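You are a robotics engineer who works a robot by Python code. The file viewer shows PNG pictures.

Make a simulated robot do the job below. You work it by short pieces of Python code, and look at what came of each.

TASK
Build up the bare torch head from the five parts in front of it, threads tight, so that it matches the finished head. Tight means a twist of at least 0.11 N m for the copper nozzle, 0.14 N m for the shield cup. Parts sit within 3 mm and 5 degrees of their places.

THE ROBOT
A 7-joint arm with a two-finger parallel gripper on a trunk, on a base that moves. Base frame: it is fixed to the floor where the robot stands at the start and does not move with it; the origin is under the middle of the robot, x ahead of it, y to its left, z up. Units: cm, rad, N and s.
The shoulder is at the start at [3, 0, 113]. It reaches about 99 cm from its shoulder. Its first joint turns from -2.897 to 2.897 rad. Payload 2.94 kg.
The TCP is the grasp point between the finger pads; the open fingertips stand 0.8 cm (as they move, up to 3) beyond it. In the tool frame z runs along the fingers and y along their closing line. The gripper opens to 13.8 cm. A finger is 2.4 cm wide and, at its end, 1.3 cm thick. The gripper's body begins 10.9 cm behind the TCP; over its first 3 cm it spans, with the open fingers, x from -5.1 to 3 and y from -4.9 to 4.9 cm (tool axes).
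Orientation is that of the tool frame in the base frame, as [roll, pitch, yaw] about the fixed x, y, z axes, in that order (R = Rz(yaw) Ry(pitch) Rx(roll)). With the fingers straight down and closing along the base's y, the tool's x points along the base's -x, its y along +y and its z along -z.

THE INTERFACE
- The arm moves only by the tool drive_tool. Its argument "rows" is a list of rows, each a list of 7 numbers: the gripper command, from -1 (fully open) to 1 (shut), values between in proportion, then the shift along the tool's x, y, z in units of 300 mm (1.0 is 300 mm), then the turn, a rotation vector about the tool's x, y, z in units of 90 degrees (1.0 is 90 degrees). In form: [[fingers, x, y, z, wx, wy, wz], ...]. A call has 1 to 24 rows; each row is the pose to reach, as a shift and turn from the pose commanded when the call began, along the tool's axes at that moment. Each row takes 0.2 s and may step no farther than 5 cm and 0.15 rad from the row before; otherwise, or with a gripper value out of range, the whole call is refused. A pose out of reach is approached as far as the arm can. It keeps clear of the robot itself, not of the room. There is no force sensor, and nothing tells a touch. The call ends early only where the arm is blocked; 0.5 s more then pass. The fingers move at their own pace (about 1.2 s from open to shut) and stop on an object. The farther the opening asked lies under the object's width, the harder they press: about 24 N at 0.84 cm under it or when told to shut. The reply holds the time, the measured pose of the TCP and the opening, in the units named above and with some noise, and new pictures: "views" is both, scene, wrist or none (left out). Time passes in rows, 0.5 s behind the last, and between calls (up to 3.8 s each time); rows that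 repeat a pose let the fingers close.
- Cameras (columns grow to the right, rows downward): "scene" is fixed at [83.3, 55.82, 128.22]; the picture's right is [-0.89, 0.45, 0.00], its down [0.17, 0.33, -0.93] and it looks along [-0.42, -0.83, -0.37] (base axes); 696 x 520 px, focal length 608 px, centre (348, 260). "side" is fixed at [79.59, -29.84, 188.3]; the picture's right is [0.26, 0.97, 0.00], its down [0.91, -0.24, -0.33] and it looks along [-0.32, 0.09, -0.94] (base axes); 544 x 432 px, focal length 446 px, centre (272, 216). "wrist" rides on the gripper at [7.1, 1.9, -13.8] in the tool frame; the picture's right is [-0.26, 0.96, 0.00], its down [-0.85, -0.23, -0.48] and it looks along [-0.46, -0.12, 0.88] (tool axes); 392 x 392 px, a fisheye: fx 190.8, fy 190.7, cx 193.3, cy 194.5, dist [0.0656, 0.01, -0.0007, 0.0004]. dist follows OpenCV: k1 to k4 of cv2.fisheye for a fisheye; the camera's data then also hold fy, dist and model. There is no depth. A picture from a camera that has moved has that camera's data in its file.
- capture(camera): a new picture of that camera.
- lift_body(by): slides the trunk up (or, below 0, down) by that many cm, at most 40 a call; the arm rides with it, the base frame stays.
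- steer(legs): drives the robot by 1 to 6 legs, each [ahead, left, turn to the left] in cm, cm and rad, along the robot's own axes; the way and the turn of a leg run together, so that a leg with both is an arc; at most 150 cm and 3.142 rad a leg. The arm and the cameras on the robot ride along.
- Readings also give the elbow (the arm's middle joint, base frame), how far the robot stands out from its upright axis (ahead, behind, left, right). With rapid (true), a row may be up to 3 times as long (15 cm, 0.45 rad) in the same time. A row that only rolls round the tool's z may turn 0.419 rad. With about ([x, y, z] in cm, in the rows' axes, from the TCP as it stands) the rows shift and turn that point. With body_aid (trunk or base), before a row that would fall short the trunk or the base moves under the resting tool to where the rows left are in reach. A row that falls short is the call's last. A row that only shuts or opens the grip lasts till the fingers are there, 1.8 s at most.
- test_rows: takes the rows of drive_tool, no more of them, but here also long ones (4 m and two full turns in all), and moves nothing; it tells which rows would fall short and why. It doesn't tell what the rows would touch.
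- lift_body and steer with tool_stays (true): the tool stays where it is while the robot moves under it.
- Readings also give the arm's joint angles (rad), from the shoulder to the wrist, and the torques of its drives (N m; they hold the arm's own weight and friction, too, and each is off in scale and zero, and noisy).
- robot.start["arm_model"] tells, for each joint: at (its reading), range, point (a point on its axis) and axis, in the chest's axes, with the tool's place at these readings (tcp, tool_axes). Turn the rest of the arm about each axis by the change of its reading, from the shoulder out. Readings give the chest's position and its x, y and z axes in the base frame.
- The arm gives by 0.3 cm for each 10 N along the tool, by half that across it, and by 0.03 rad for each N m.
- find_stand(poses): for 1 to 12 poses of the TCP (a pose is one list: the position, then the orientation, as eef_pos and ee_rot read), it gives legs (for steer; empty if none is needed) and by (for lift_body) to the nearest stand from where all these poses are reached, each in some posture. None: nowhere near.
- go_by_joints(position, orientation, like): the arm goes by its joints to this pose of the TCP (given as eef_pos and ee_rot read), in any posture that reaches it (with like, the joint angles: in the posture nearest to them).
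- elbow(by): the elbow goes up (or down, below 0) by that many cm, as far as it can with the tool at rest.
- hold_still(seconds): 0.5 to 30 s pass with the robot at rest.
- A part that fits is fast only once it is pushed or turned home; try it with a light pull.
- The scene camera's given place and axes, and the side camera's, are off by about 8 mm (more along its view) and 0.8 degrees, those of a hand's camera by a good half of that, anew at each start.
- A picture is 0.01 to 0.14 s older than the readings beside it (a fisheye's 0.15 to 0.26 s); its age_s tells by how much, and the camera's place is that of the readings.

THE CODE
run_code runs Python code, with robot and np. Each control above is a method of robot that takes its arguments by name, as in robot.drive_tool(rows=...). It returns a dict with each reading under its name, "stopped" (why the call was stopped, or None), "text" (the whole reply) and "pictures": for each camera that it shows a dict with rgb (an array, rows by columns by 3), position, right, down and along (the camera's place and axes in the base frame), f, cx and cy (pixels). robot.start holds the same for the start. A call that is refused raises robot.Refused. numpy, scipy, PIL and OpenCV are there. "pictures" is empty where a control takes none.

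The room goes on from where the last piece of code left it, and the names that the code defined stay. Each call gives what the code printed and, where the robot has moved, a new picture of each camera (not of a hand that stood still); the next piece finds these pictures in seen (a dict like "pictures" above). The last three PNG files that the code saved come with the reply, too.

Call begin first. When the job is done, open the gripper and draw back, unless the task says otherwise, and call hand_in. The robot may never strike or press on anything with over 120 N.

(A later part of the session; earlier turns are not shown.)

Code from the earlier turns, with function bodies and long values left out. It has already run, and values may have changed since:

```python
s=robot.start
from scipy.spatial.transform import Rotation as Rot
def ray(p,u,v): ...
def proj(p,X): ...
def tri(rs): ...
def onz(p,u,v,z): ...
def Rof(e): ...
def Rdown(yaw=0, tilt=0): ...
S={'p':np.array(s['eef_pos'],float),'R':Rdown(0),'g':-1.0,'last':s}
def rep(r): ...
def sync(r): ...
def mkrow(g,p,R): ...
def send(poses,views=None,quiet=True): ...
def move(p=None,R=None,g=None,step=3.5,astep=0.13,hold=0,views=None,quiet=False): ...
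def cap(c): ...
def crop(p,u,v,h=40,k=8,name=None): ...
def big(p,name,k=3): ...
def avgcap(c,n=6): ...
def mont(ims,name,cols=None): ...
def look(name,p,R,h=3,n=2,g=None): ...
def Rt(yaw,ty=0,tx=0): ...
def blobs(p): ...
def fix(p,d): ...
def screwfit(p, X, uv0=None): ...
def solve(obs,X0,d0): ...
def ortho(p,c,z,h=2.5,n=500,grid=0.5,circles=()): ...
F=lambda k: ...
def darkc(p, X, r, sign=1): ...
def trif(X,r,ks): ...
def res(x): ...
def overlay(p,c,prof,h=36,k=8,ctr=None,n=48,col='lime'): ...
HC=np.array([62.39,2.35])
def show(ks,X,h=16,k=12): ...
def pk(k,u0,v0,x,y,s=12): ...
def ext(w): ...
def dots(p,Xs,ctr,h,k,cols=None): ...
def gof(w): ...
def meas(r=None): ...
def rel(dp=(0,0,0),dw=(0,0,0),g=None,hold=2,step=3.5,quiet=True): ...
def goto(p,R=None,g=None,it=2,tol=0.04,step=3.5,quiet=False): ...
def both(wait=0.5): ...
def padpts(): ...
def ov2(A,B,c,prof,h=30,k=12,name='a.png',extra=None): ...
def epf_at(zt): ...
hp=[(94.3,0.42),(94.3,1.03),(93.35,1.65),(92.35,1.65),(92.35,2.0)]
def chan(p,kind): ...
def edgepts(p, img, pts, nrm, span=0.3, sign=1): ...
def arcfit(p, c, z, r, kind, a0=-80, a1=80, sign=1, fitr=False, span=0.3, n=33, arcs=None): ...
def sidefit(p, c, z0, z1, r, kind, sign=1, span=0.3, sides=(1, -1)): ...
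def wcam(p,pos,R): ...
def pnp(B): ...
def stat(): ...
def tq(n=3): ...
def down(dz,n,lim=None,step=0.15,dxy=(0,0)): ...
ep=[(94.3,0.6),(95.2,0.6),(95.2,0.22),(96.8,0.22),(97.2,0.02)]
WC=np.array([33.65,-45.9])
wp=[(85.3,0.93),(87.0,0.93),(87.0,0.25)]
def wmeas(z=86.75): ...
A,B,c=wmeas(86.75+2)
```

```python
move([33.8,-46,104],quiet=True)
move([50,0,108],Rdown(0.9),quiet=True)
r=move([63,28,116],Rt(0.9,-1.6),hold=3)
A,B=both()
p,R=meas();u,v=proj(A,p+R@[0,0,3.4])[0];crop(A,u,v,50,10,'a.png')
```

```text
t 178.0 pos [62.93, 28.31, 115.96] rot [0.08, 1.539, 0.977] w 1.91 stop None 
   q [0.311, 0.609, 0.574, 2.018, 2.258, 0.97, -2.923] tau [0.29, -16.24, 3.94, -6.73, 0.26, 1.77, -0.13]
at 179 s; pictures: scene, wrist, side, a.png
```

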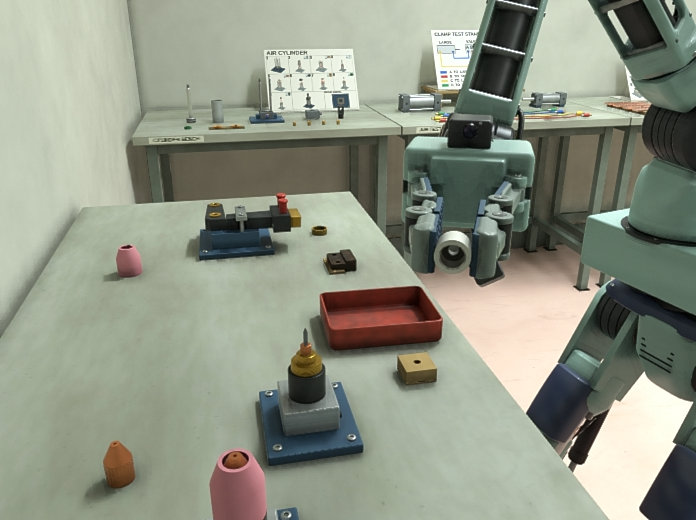

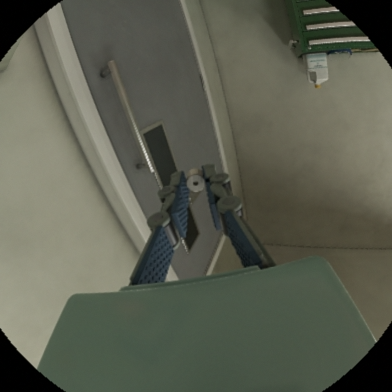

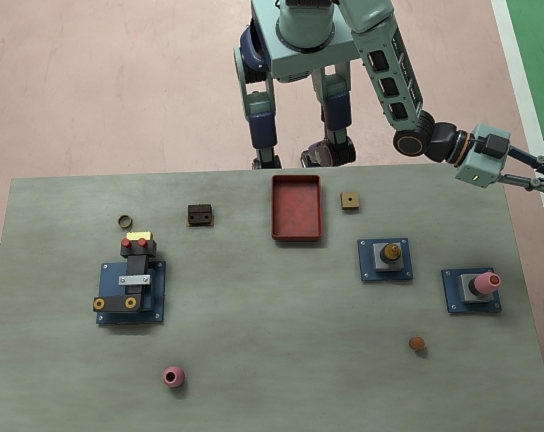

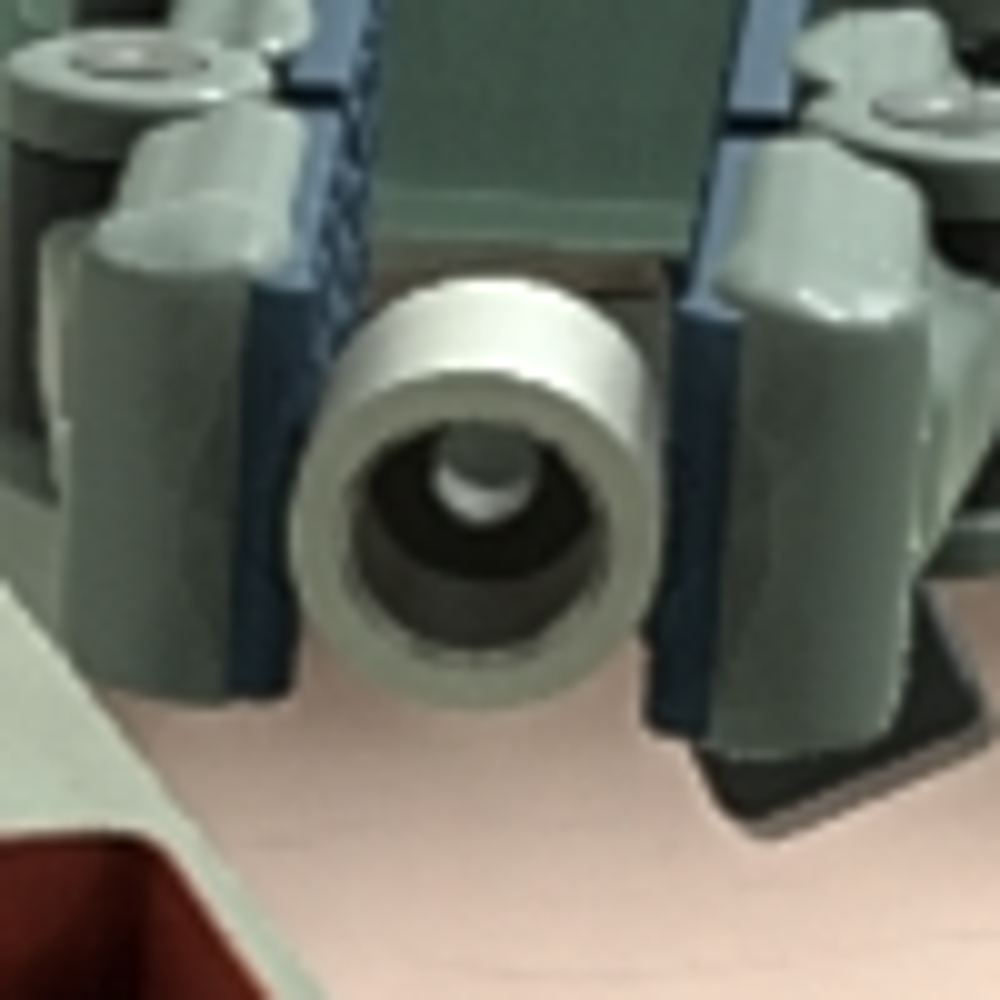

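```python
r=move([50,0,108],Rdown(0.9),hold=1)
r=move([*HC,106],Rdown(0.8),hold=1)
r=move([62.47,2.35,101.6],step=0.7,hold=2)
def stat2(zb,rad,kind,sign=1,arc=(-70,70),zoff=(0.15,0.45),sides=(1,-1)):
    A,B=both();pm,Rm=meas()
    q=wcam(B,S['p'],S['R'])
    pp,Rp,n,dw=pnp(B);q=wcam(B,pp,Rp)
    c,_,e=arcfit(q,HC,92.35,1.65,'R',*arc)
    so_,sr,l=sidefit(A,HC,pp[2]-zb+zoff[0],pp[2]-zb+zoff[1],rad,kind,sign,sides=sides)
    print('cmd',S['p'].round(2),'read',pm,'pnp',pp.round(2),n,dw.round(3),'\n  wrist: tool-head',(pp[:2]-c).round(3),'lat(scene dir)',round((pp[:2]-c)@l,3),'| scene part',round(so_,3),round(sr,3))
    return A,q,pp
A,B,pp=stat2(3.5,0.95,'lum',-1)
ov2(A,B,pp[:2],[(pp[2]-3.5,0.95),(pp[2]-1.8,0.95),(pp[2]-1.8,0.25)],extra=(HC,hp+ep),h=40,k=11)
```

```text
t 181.7 pos [49.96, -0.02, 108.12] rot [-3.142, -0.002, -2.241] w 1.91 stop None 
   q [0.124, 0.295, 0.152, 1.702, -0.049, 1.15, -0.859] tau [0.62, -15.08, 0.36, -8.0, 0.09, -0.06, -0.18]
t 183.1 pos [62.36, 2.08, 105.71] rot [-3.136, -0.001, -2.339] w 1.91 stop None 
   q [0.038, 0.661, 0.129, 1.194, -0.086, 1.29, -0.714] tau [0.52, -20.18, 0.97, -8.32, 0.07, -0.04, -0.21]
t 184.9 pos [62.42, 2.24, 101.54] rot [-3.136, -0.002, -2.339] w 1.91 stop None 
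   q [0.037, 0.698, 0.127, 1.253, -0.091, 1.194, -0.709] tau [0.23, -20.97, 0.83, -7.95, 0.02, -0.09, -0.15]
cmd [ 62.47   2.35 101.6 ] read [ 62.42   2.25 101.54] pnp [ 62.5    2.16 101.54] 3 [-0.001 -0.     0.003] 
  wrist: tool-head [ 0.053 -0.161] lat(scene dir) -0.108 | scene part -0.203 0.882
at 185 s; pictures: scene, wrist, side, a.png
```

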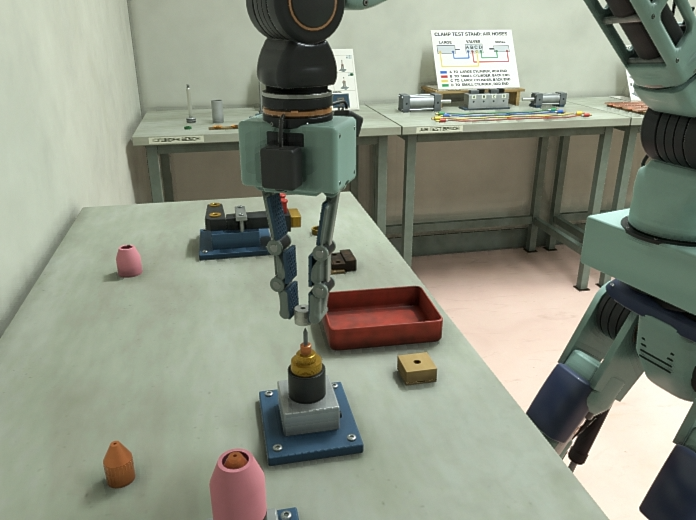

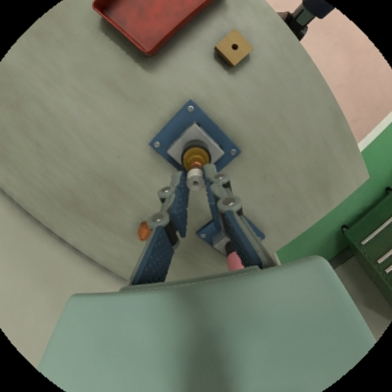

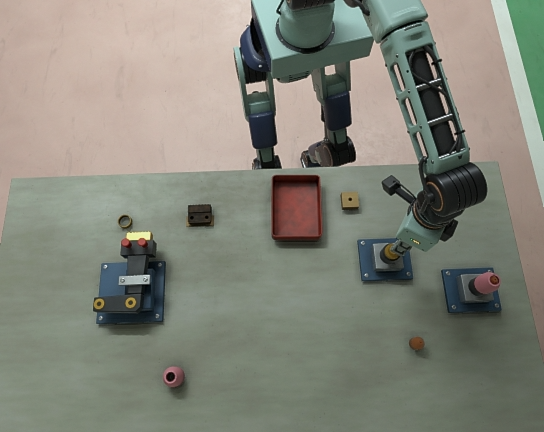

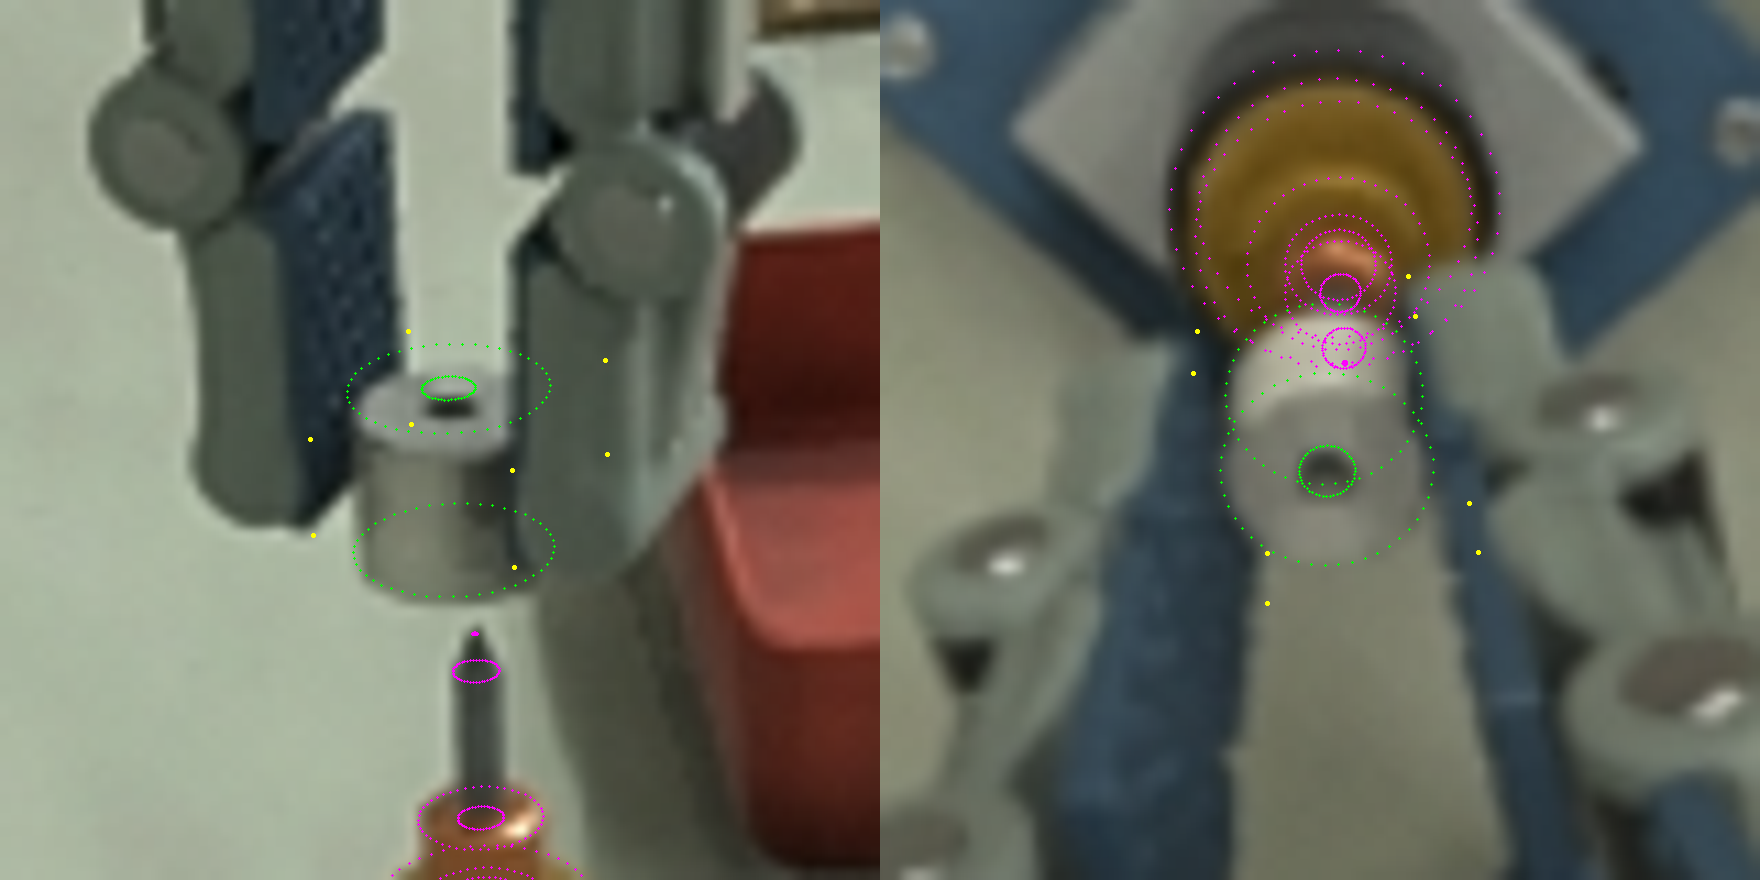

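```python
rel([-0.06,0.18,-0.3],step=0.15)
A,B,pp=stat2(3.5,0.95,'lum',-1,sides=(-1,))
rel([0,0,-0.4],step=0.15)
A,B,pp=stat2(3.5,0.95,'lum',-1,sides=(-1,))
ov2(A,B,pp[:2],[(pp[2]-3.55,0.95),(pp[2]-1.95,0.95),(pp[2]-1.95,0.25)],extra=(HC,hp+ep),h=40,k=11)
```

```text
cmd [ 62.41   2.53 101.3 ] read [ 62.32   2.49 101.33] pnp [ 62.36   2.36 101.29] 3 [-0.     0.     0.003] 
  wrist: tool-head [-0.083  0.052] lat(scene dir) 0.097 | scene part 0.082 0.95
cmd [ 62.41   2.53 100.9 ] read [ 62.47   2.53 100.83] pnp [ 62.51   2.43 100.92] 3 [-0.    -0.     0.003] 
  wrist: tool-head [0.081 0.095] lat(scene dir) -0.041 | scene part -0.062 0.95
at 189 s; pictures: scene, wrist, side, a.png
```

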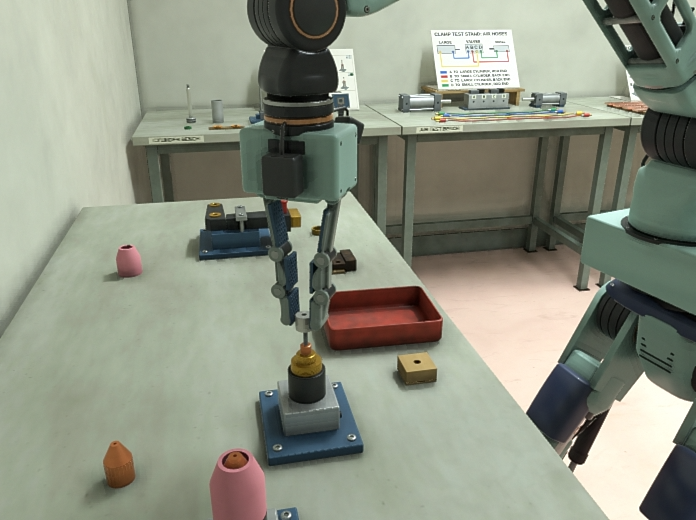

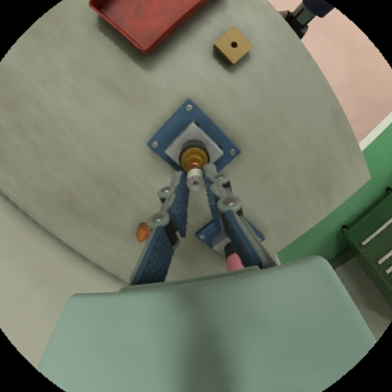

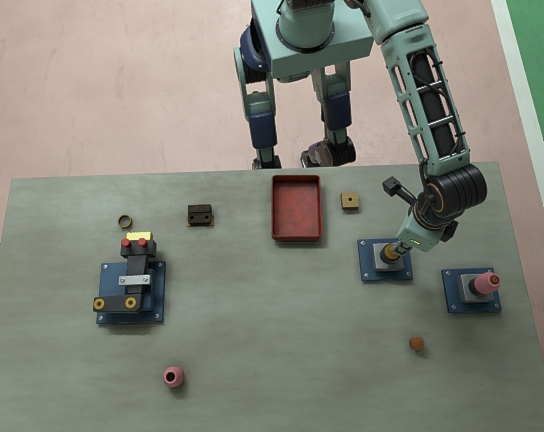

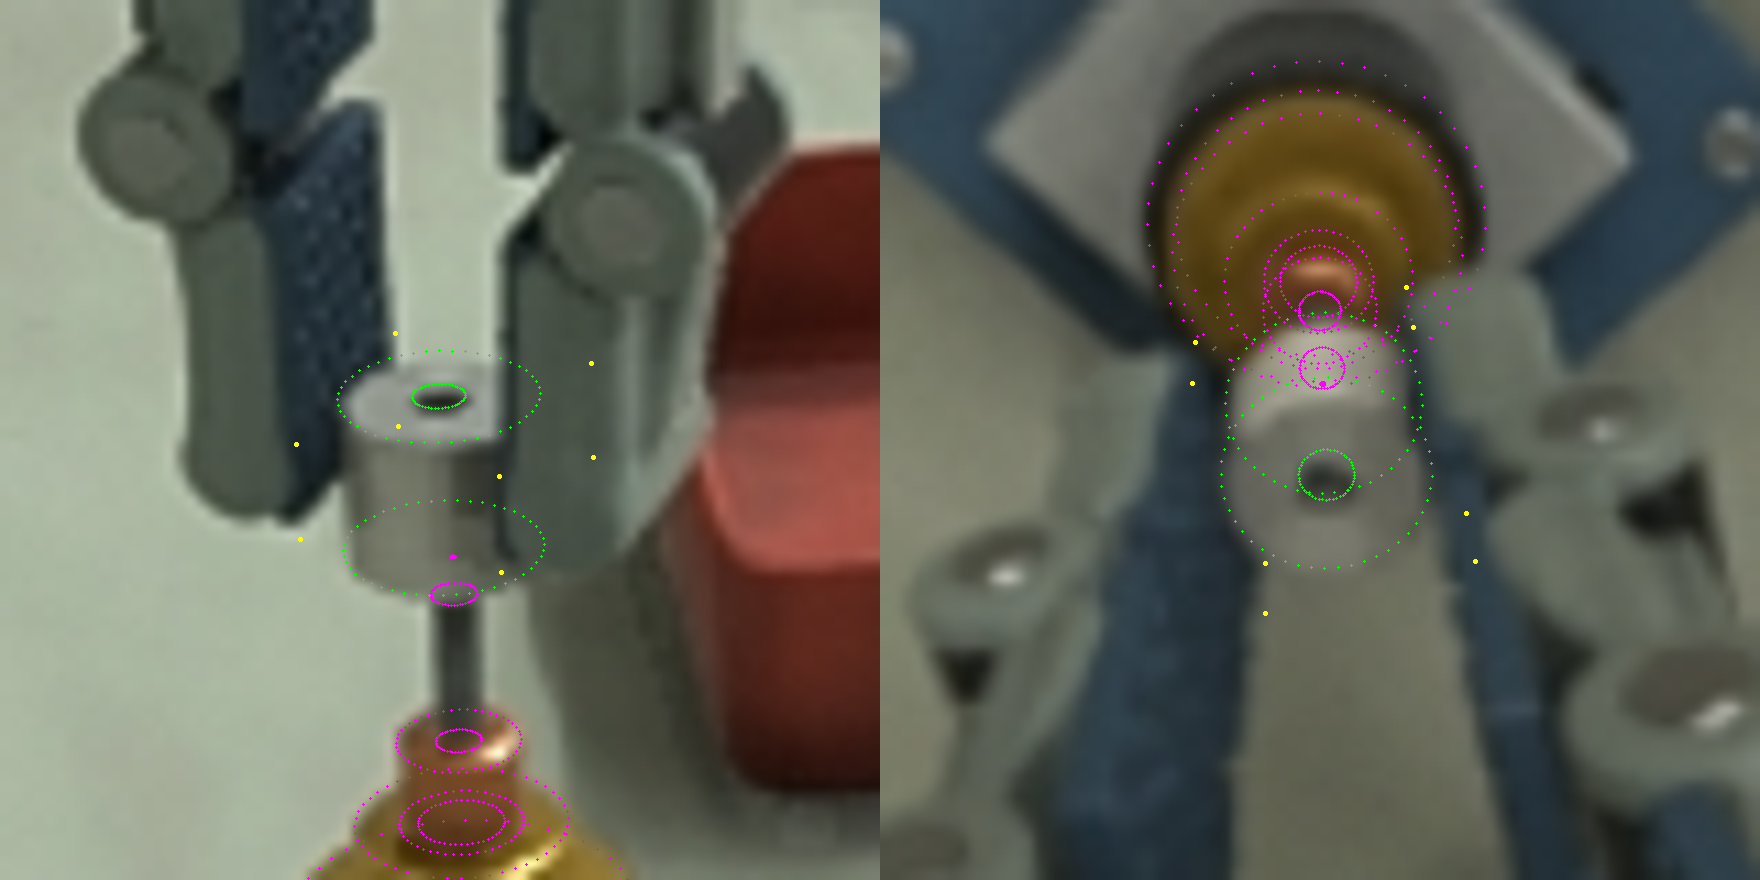

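```python
rel([-0.03,-0.09,-0.4],step=0.15)
A,B,pp=stat2(3.5,0.95,'lum',-1,sides=(-1,))
rel([0,0,-0.4],step=0.15)
A,B,pp=stat2(3.5,0.95,'lum',-1,sides=(-1,));print(S['last']['joint torques'])
```

```text
cmd [ 62.38   2.44 100.5 ] read [ 62.35   2.44 100.46] pnp [ 62.39   2.42 100.44] 3 [-0.    -0.     0.004] 
  wrist: tool-head [-0.036  0.087] lat(scene dir) 0.065 | scene part 0.08 0.95
cmd [ 62.38   2.44 100.1 ] read [ 62.29   2.43 100.15] pnp [ 62.33   2.3  100.1 ] 3 [-0.     0.     0.003] 
  wrist: tool-head [-0.092 -0.023] lat(scene dir) 0.078 | scene part 0.084 0.95
[-0.03, -20.66, 0.71, -8.17, -0.02, 0.02, -0.17]
at 192 s; pictures: scene, wrist, side
```

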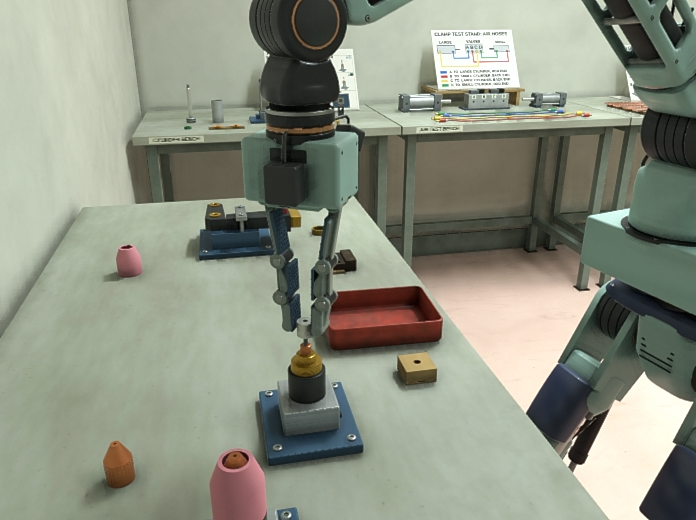

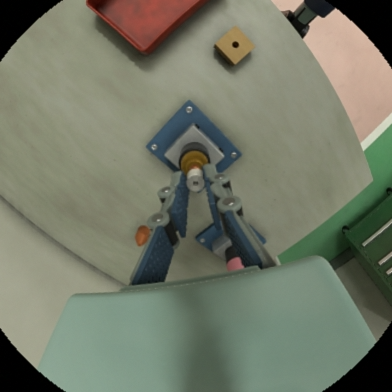

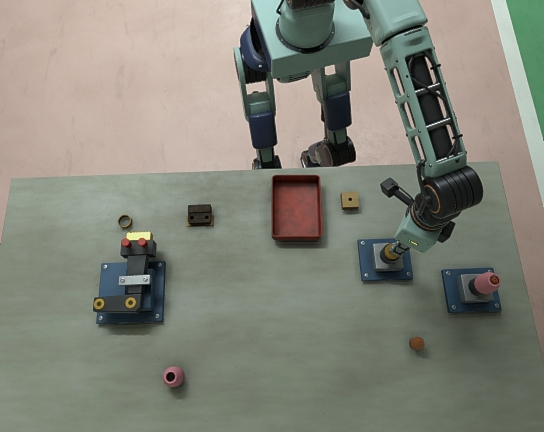

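```python
rel([0.06,0.03,-0.25],step=0.15)
down(0.25,4,lim=-18.8,step=0.13)
A,B,pp=stat2(3.5,0.95,'lum',-1,sides=(-1,))
ov2(A,B,pp[:2],[(pp[2]-3.55,0.95),(pp[2]-1.95,0.95),(pp[2]-1.95,0.25)],extra=(HC,hp),h=40,k=11)
```

```text
cmd z 99.60 read [62.42, 2.59, 99.69] w 1.91 tau [0.09, -20.81, 0.86, -8.19, 0.02, 0.0, -0.17]
cmd z 99.35 read [62.3, 2.42, 99.4] w 1.91 tau [-0.15, -20.8, 0.95, -7.85, 0.06, -0.04, -0.18]
cmd z 99.10 read [62.39, 2.4, 99.13] w 1.91 tau [-0.79, -19.82, 1.92, -7.44, 0.6, -0.5, -0.24]
cmd z 98.85 read [62.4, 2.32, 98.83] w 1.91 tau [-1.58, -20.12, 2.08, -8.8, 0.63, -1.16, -0.18]
cmd [62.44  2.47 98.85] read [62.4   2.32 98.82] pnp [62.34  2.24 98.9 ] 3 [-0.     0.     0.004] 
  wrist: tool-head [-0.065 -0.065] lat(scene dir) 0.037 | scene part 0.032 0.95
at 197 s; pictures: scene, wrist, side, a.png
```

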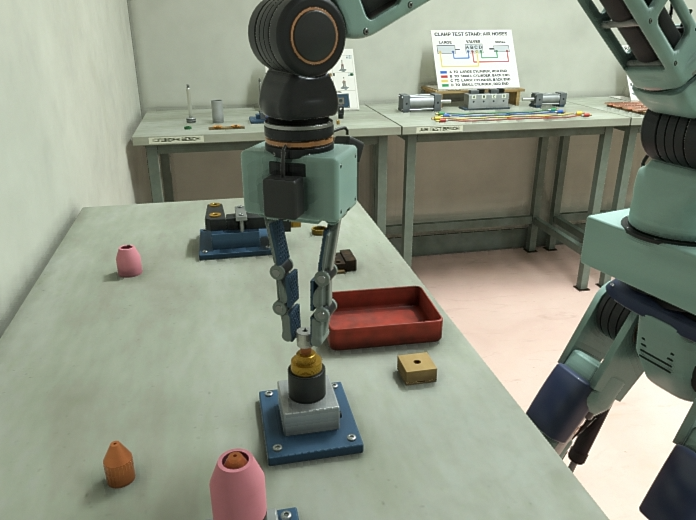

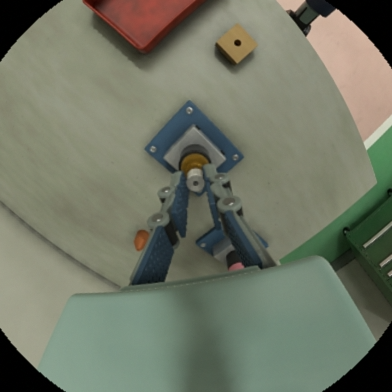

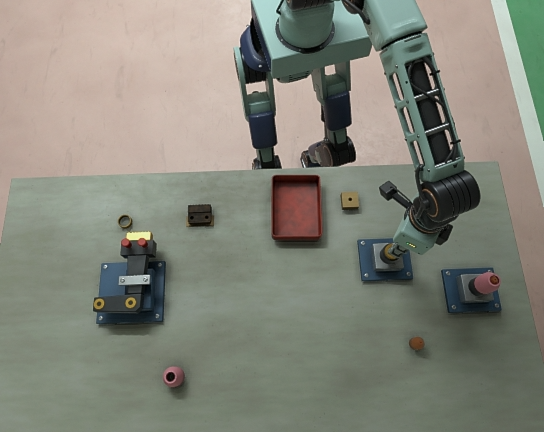

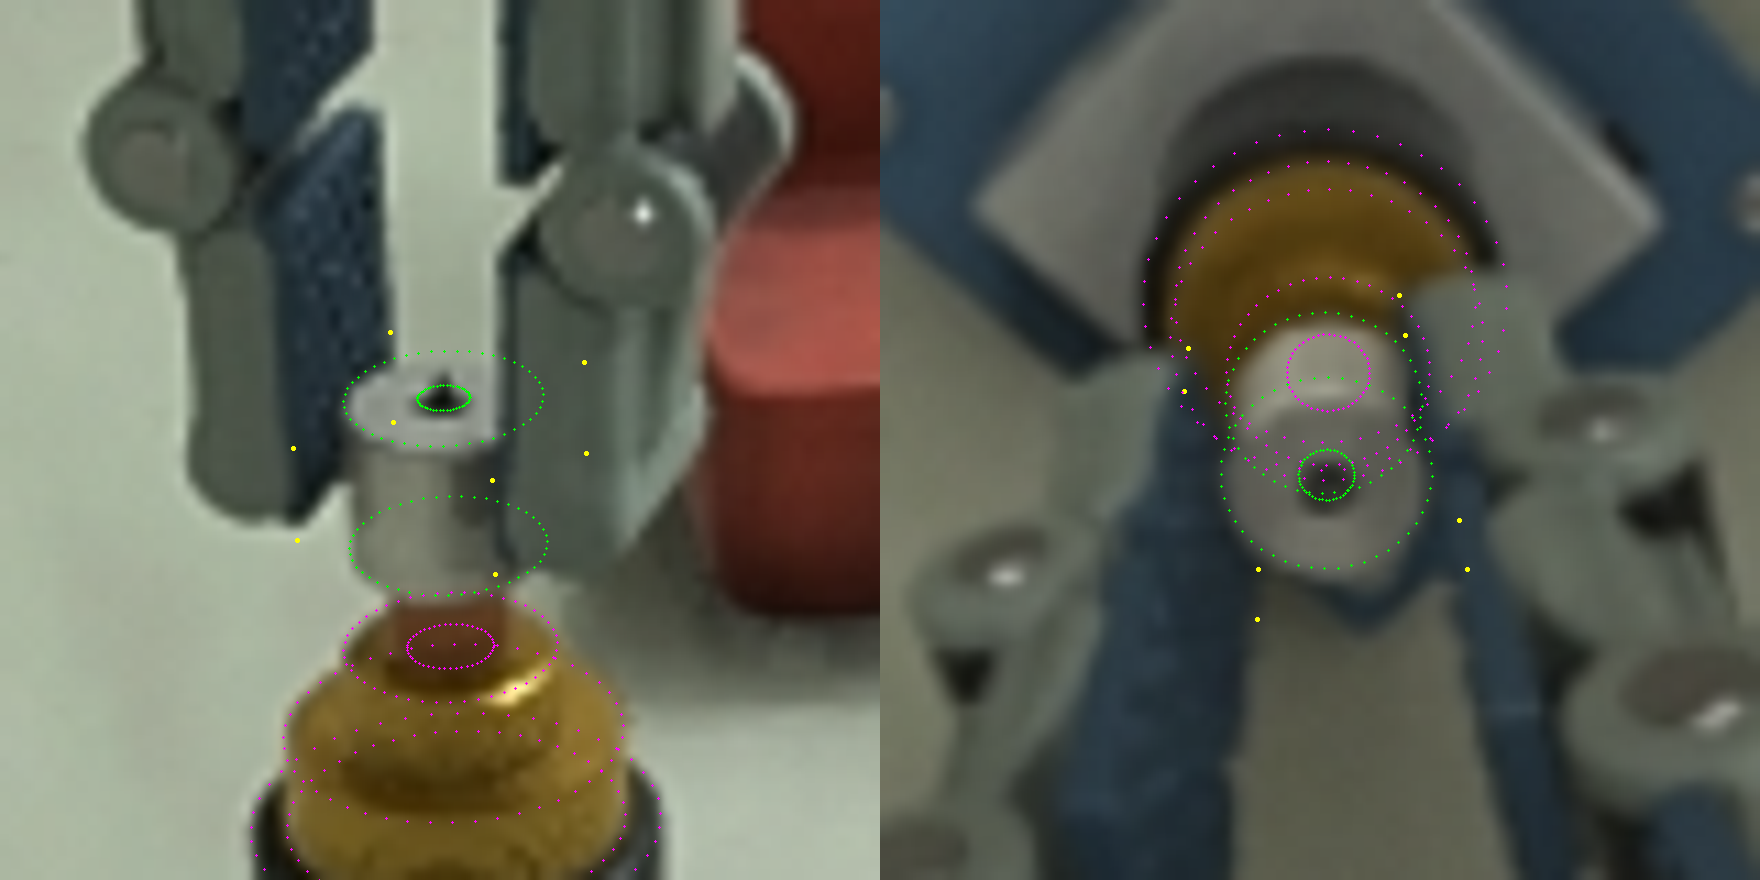

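```python
AM=s['arm_model']
def jac(q,tipz=3.5):
    pts=[np.array(x,float) for x in AM['point']];ax=[np.array(x,float) for x in AM['axis']]
    tcp=np.array(AM['tcp'],float);tz=np.array(AM['tool_axes'][2],float);tip=tcp+tipz*tz
    for i in range(7):
        R=Rot.from_rotvec(ax[i]/np.linalg.norm(ax[i])*(q[i]-AM['at'][i])).as_matrix()
        for j in range(i+1,7): pts[j]=pts[i]+R@(pts[j]-pts[i]);ax[j]=R@ax[j]
        tip=pts[i]+R@(tip-pts[i])
    return np.array([np.cross(ax[i],tip-pts[i])/100 for i in range(7)]),tip
SIG=np.array([.3,.35,.2,.25,.06,.08,.03])
def force(r,t0):
    J,_=jac(r['joint angles']);dt=np.array(r['joint torques'])-t0
    return np.linalg.lstsq(J[:6]/SIG[:6,None],dt[:6]/SIG[:6],rcond=None)[0]   # force that the hand puts on the part
def down2(dz,n,t0,flim=8,gain=0.015,step=0.12):
    f=force(S['last'],t0)
    for i in range(n):
        lat=np.clip(-gain*f[:2]*(np.abs(f[:2])>1),-0.08,0.08)
        r=rel([*lat,-dz],step=step);f=force(r,t0)
        print('cmd',S['p'].round(2),'read',r['eef_pos'],'w',r['gripper_width'],'F',f.round(1))
        if r['stopped'] or f[2]<-flim: break
    return f
T0=np.array([0.05,-20.9,0.85,-8.05,0.03,0.0,-0.17])
print(force(S['last'],T0))
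f=down2(0.18,9,T0,flim=7)
A,B,pp=stat2(3.5,0.95,'lum',-1,sides=(-1,))
ov2(A,B,pp[:2],[(pp[2]-3.55,0.95),(pp[2]-1.95,0.95),(pp[2]-1.95,0.25)],extra=(HC,hp),h=40,k=11)
```

```text
[ 3.47627488  2.54101159 -1.93060344]
cmd [62.39  2.43 98.67] read [62.38, 2.3, 98.59] w 1.91 F [ 1.6  2.  -1.6]
cmd [62.36  2.4  98.49] read [62.32, 2.25, 98.47] w 1.91 F [-0.   2.6 -1.5]
cmd [62.36  2.36 98.31] read [62.28, 2.38, 98.22] w 1.91 F [-0.2  0.9 -0.1]
cmd [62.36  2.36 98.13] read [62.31, 2.32, 98.21] w 1.91 F [ 1.   1.7 -0.5]
cmd [62.35  2.34 97.95] read [62.35, 2.4, 97.98] w 1.91 F [ 1.   2.4 -1.2]
cmd [62.33  2.3  97.77] read [62.21, 2.35, 97.79] w 1.91 F [-0.   0.8 -0.5]
cmd [62.33  2.3  97.59] read [62.2, 2.35, 97.78] w 1.91 F [ 0.3  0.5 -3.8]
cmd [62.33  2.3  97.41] read [62.19, 2.35, 97.76] w 1.91 F [-0.1 -0.7 -7.2]
cmd [62.33  2.3  97.41] read [62.19  2.35 97.76] pnp [62.37  2.29 97.85] 3 [-0.    -0.     0.006] 
  wrist: tool-head [-0.075 -0.043] lat(scene dir) 0.054 | scene part 0.013 0.95
at 205 s; pictures: scene, wrist, side, a.png
```

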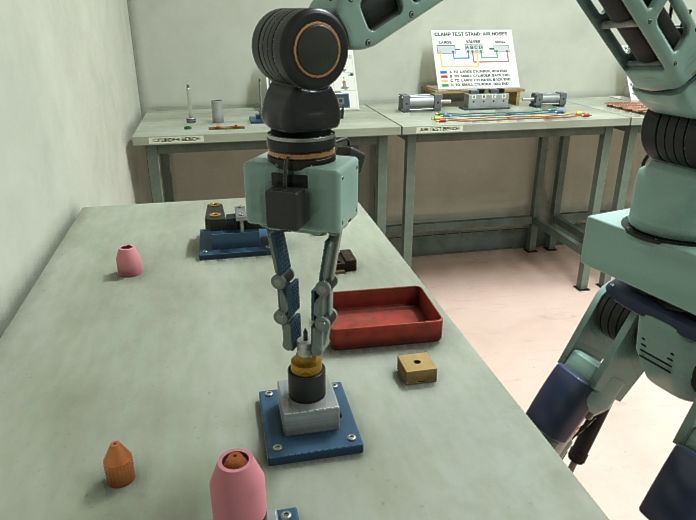

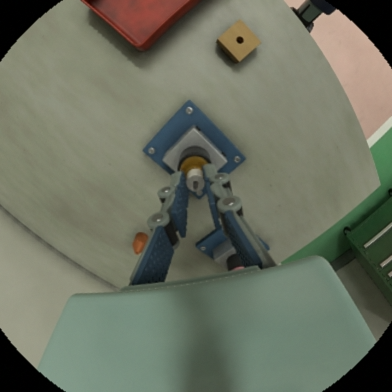

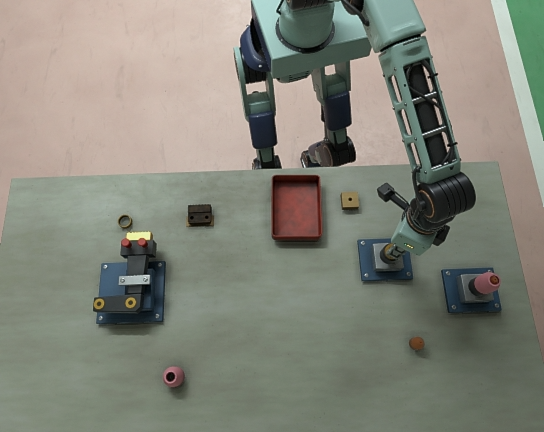

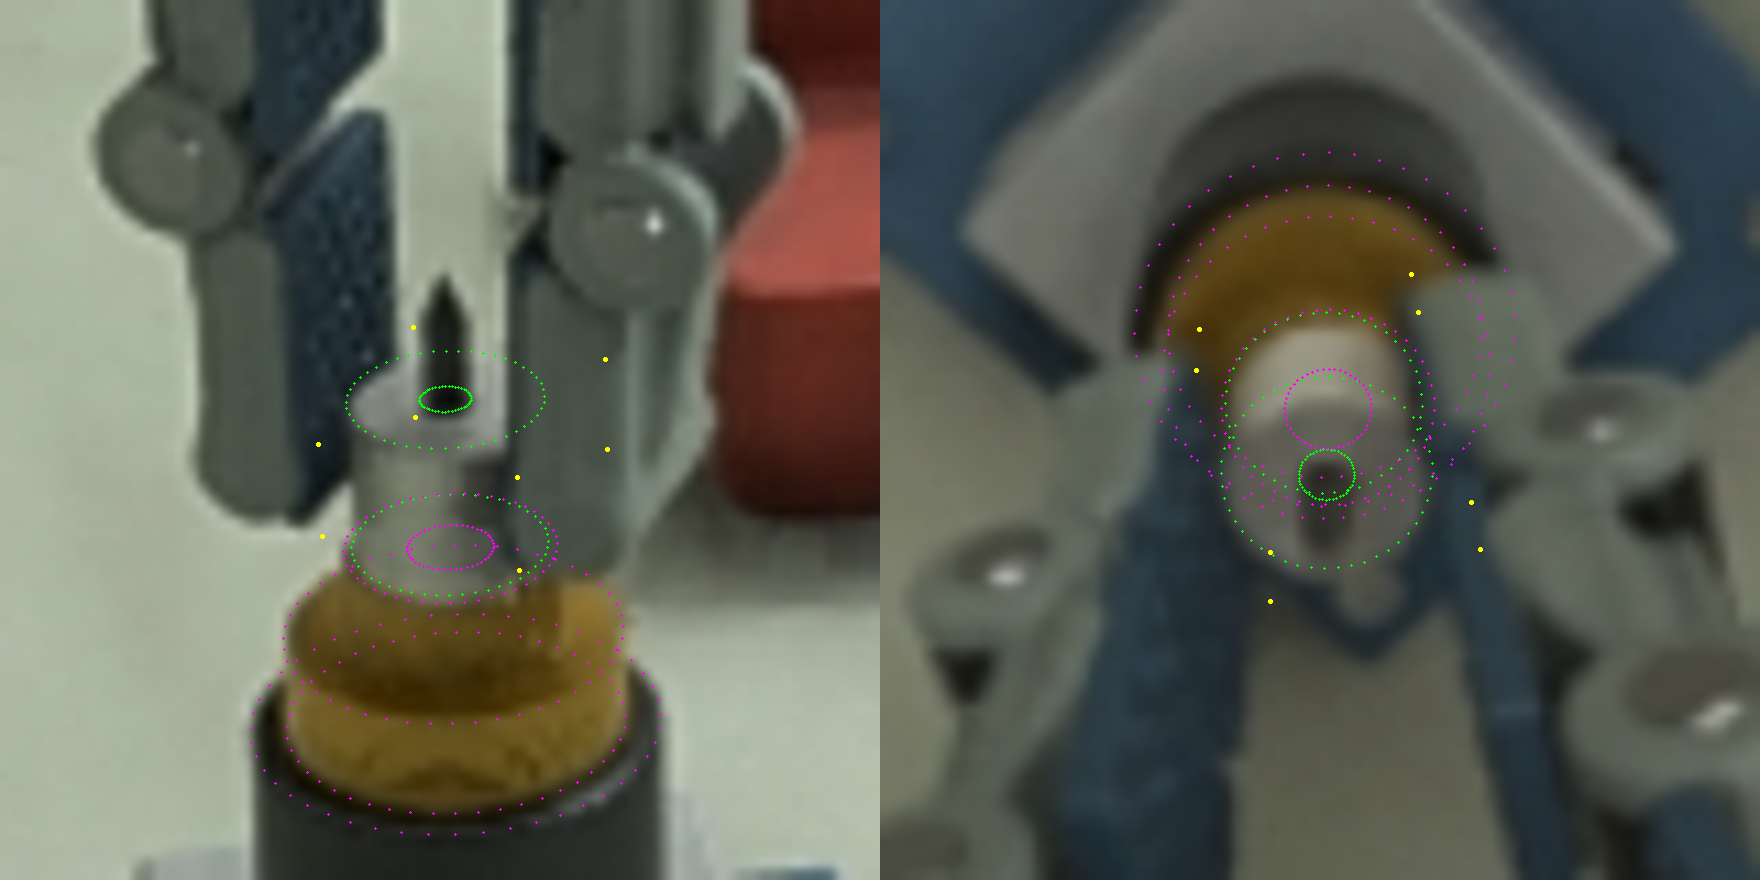

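```python
f=down2(0.1,3,T0,flim=11)
rel([0,0,97.75-S['p'][2]],step=0.2)
move(g=gof(3.6),hold=4,quiet=True)
rel([0,0,5.5],step=1.0,quiet=False)
A,B=both();pp,Rp,_,_=pnp(B);B=wcam(B,pp,Rp)
ov2(A,B,HC,[(94.3,0.95),(95.9,0.95),(95.9,0.25),(97.2,0.02)],extra=(HC,hp),h=36,k=12)
```

```text
cmd [62.33  2.3  97.31] read [62.19, 2.35, 97.76] w 1.91 F [  0.5  -0.8 -10.9]
cmd [62.33  2.3  97.21] read [62.19, 2.35, 97.76] w 1.91 F [  0.4  -0.7 -11. ]
t 210.2 pos [62.36, 2.32, 103.28] rot [-3.137, 0.002, -2.346] w 3.65 stop None 
   q [0.038, 0.679, 0.129, 1.234, -0.087, 1.23, -0.703] tau [0.08, -20.66, 0.7, -8.33, 0.01, 0.09, -0.21]
at 211 s; pictures: scene, wrist, side, a.png
```

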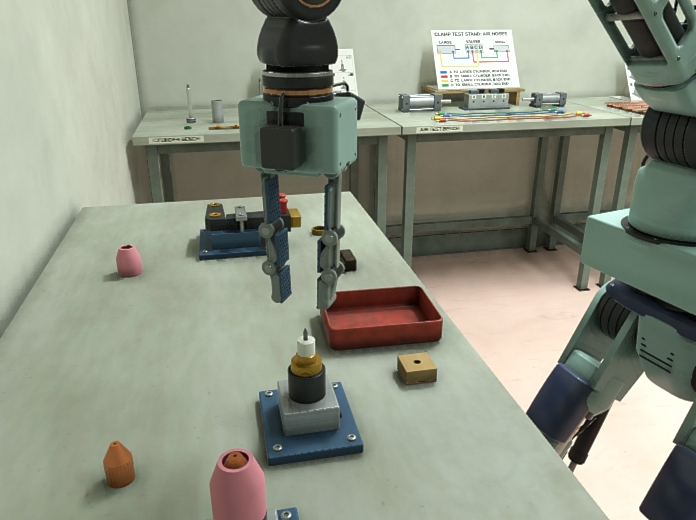

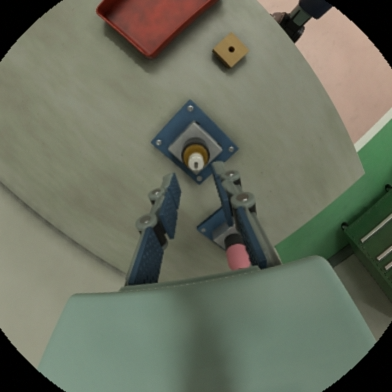

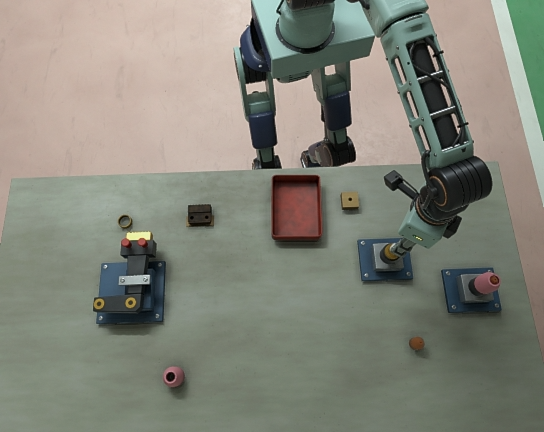

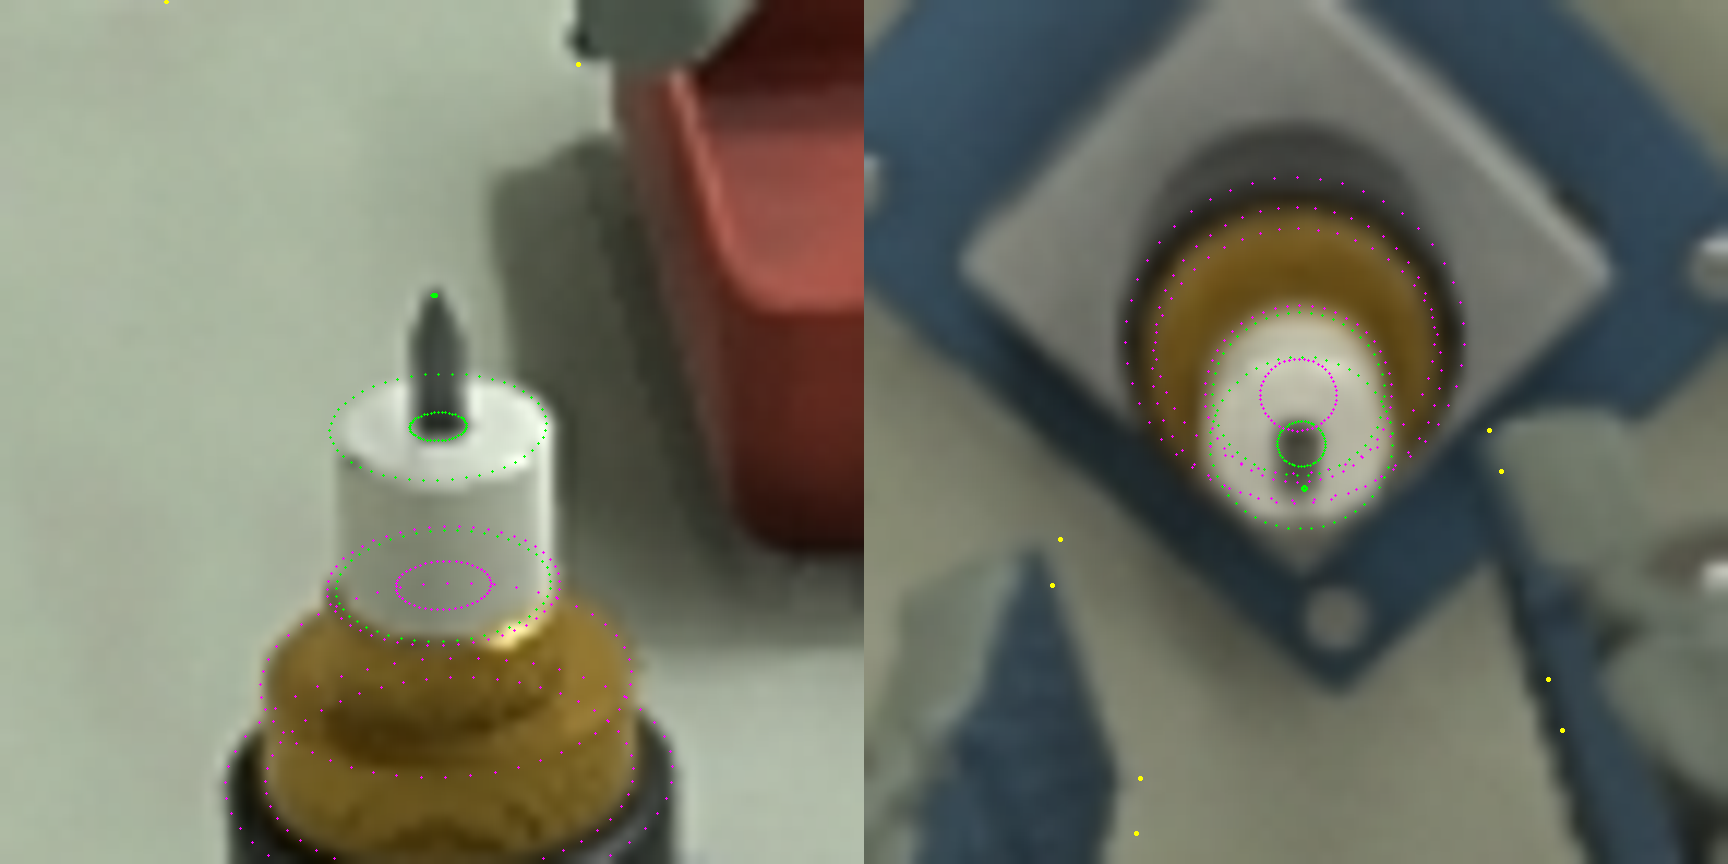

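```python
NC=np.array([82.3,2.2])
RN=Rt(-2.7,0.5)
GN=np.array([*NC,86.9]);PN=GN-1.95*RN[:,2];print(PN,RN[:,2])
move([62.4,0,107],Rdown(-1.0),g=gof(5.0),quiet=True)
r=move([64,-3,107],Rdown(-2.6))
t=robot.test_rows(rows=[mkrow(S['g'],[76,0,105],RN),mkrow(S['g'],PN+[0,0,7],RN),mkrow(S['g'],PN,RN)]);print(t['text'])
```

```text
[81.45480122  1.80045118 88.611286  ] [ 0.43343527  0.20489683 -0.87758256]
t 216.9 pos [64.0, -2.96, 107.01] rot [-3.137, -0.003, 0.537] w 5.08 stop None 
   q [-0.227, 0.764, -0.545, 1.065, 0.377, 1.403, 2.354] tau [0.44, -20.5, -2.92, -8.14, 0.01, 0.09, -0.22]
every row is in reach
at 217 s; pictures: scene, wrist, side
```

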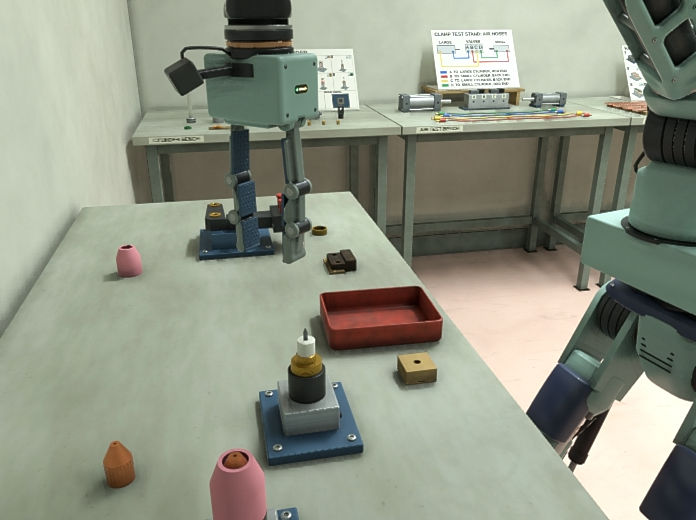

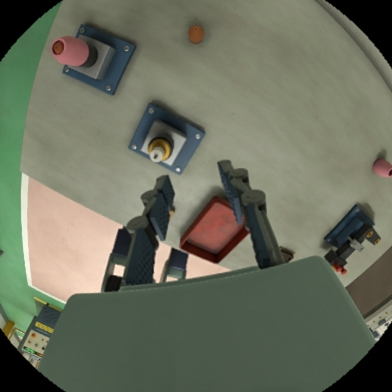

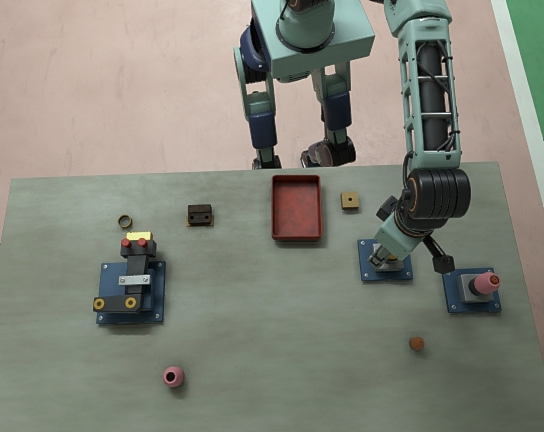

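```python
move([76,0,105],RN,quiet=True)
move(PN+[0,0,8],quiet=True)
r=move(PN+[0,0,3],step=0.8,hold=2)
A,B=both();B=wcam(B,S['p'],S['R'])
npf=[(85.05,1.33),(87.55,1.33),(89.35,0.42)]
print(arcfit(B,NC,87.55,1.33,'red',-180,180,fitr=True,n=60), arcfit(B,NC,89.35,0.15,'lum',-180,180,sign=-1,span=0.2))
ov2(A,B,NC,npf,h=40,k=11)
```

```text
t 222.2 pos [81.37, 1.81, 91.7] rot [-3.139, -0.501, 0.436] w 5.08 stop None 
   q [-0.087, 1.105, -0.337, 0.913, 0.74, 0.799, 2.269] tau [-0.07, -25.19, -2.01, -8.63, 0.45, -0.48, -0.15]
(array([82.37023729,  2.25881603]), np.float64(1.3405789390052574), np.float64(0.0073297849632167275)) (array([82.37249321,  2.28587892]), 0.15, np.float64(0.019678245625388984))
at 223 s; pictures: scene, wrist, side, a.png
```

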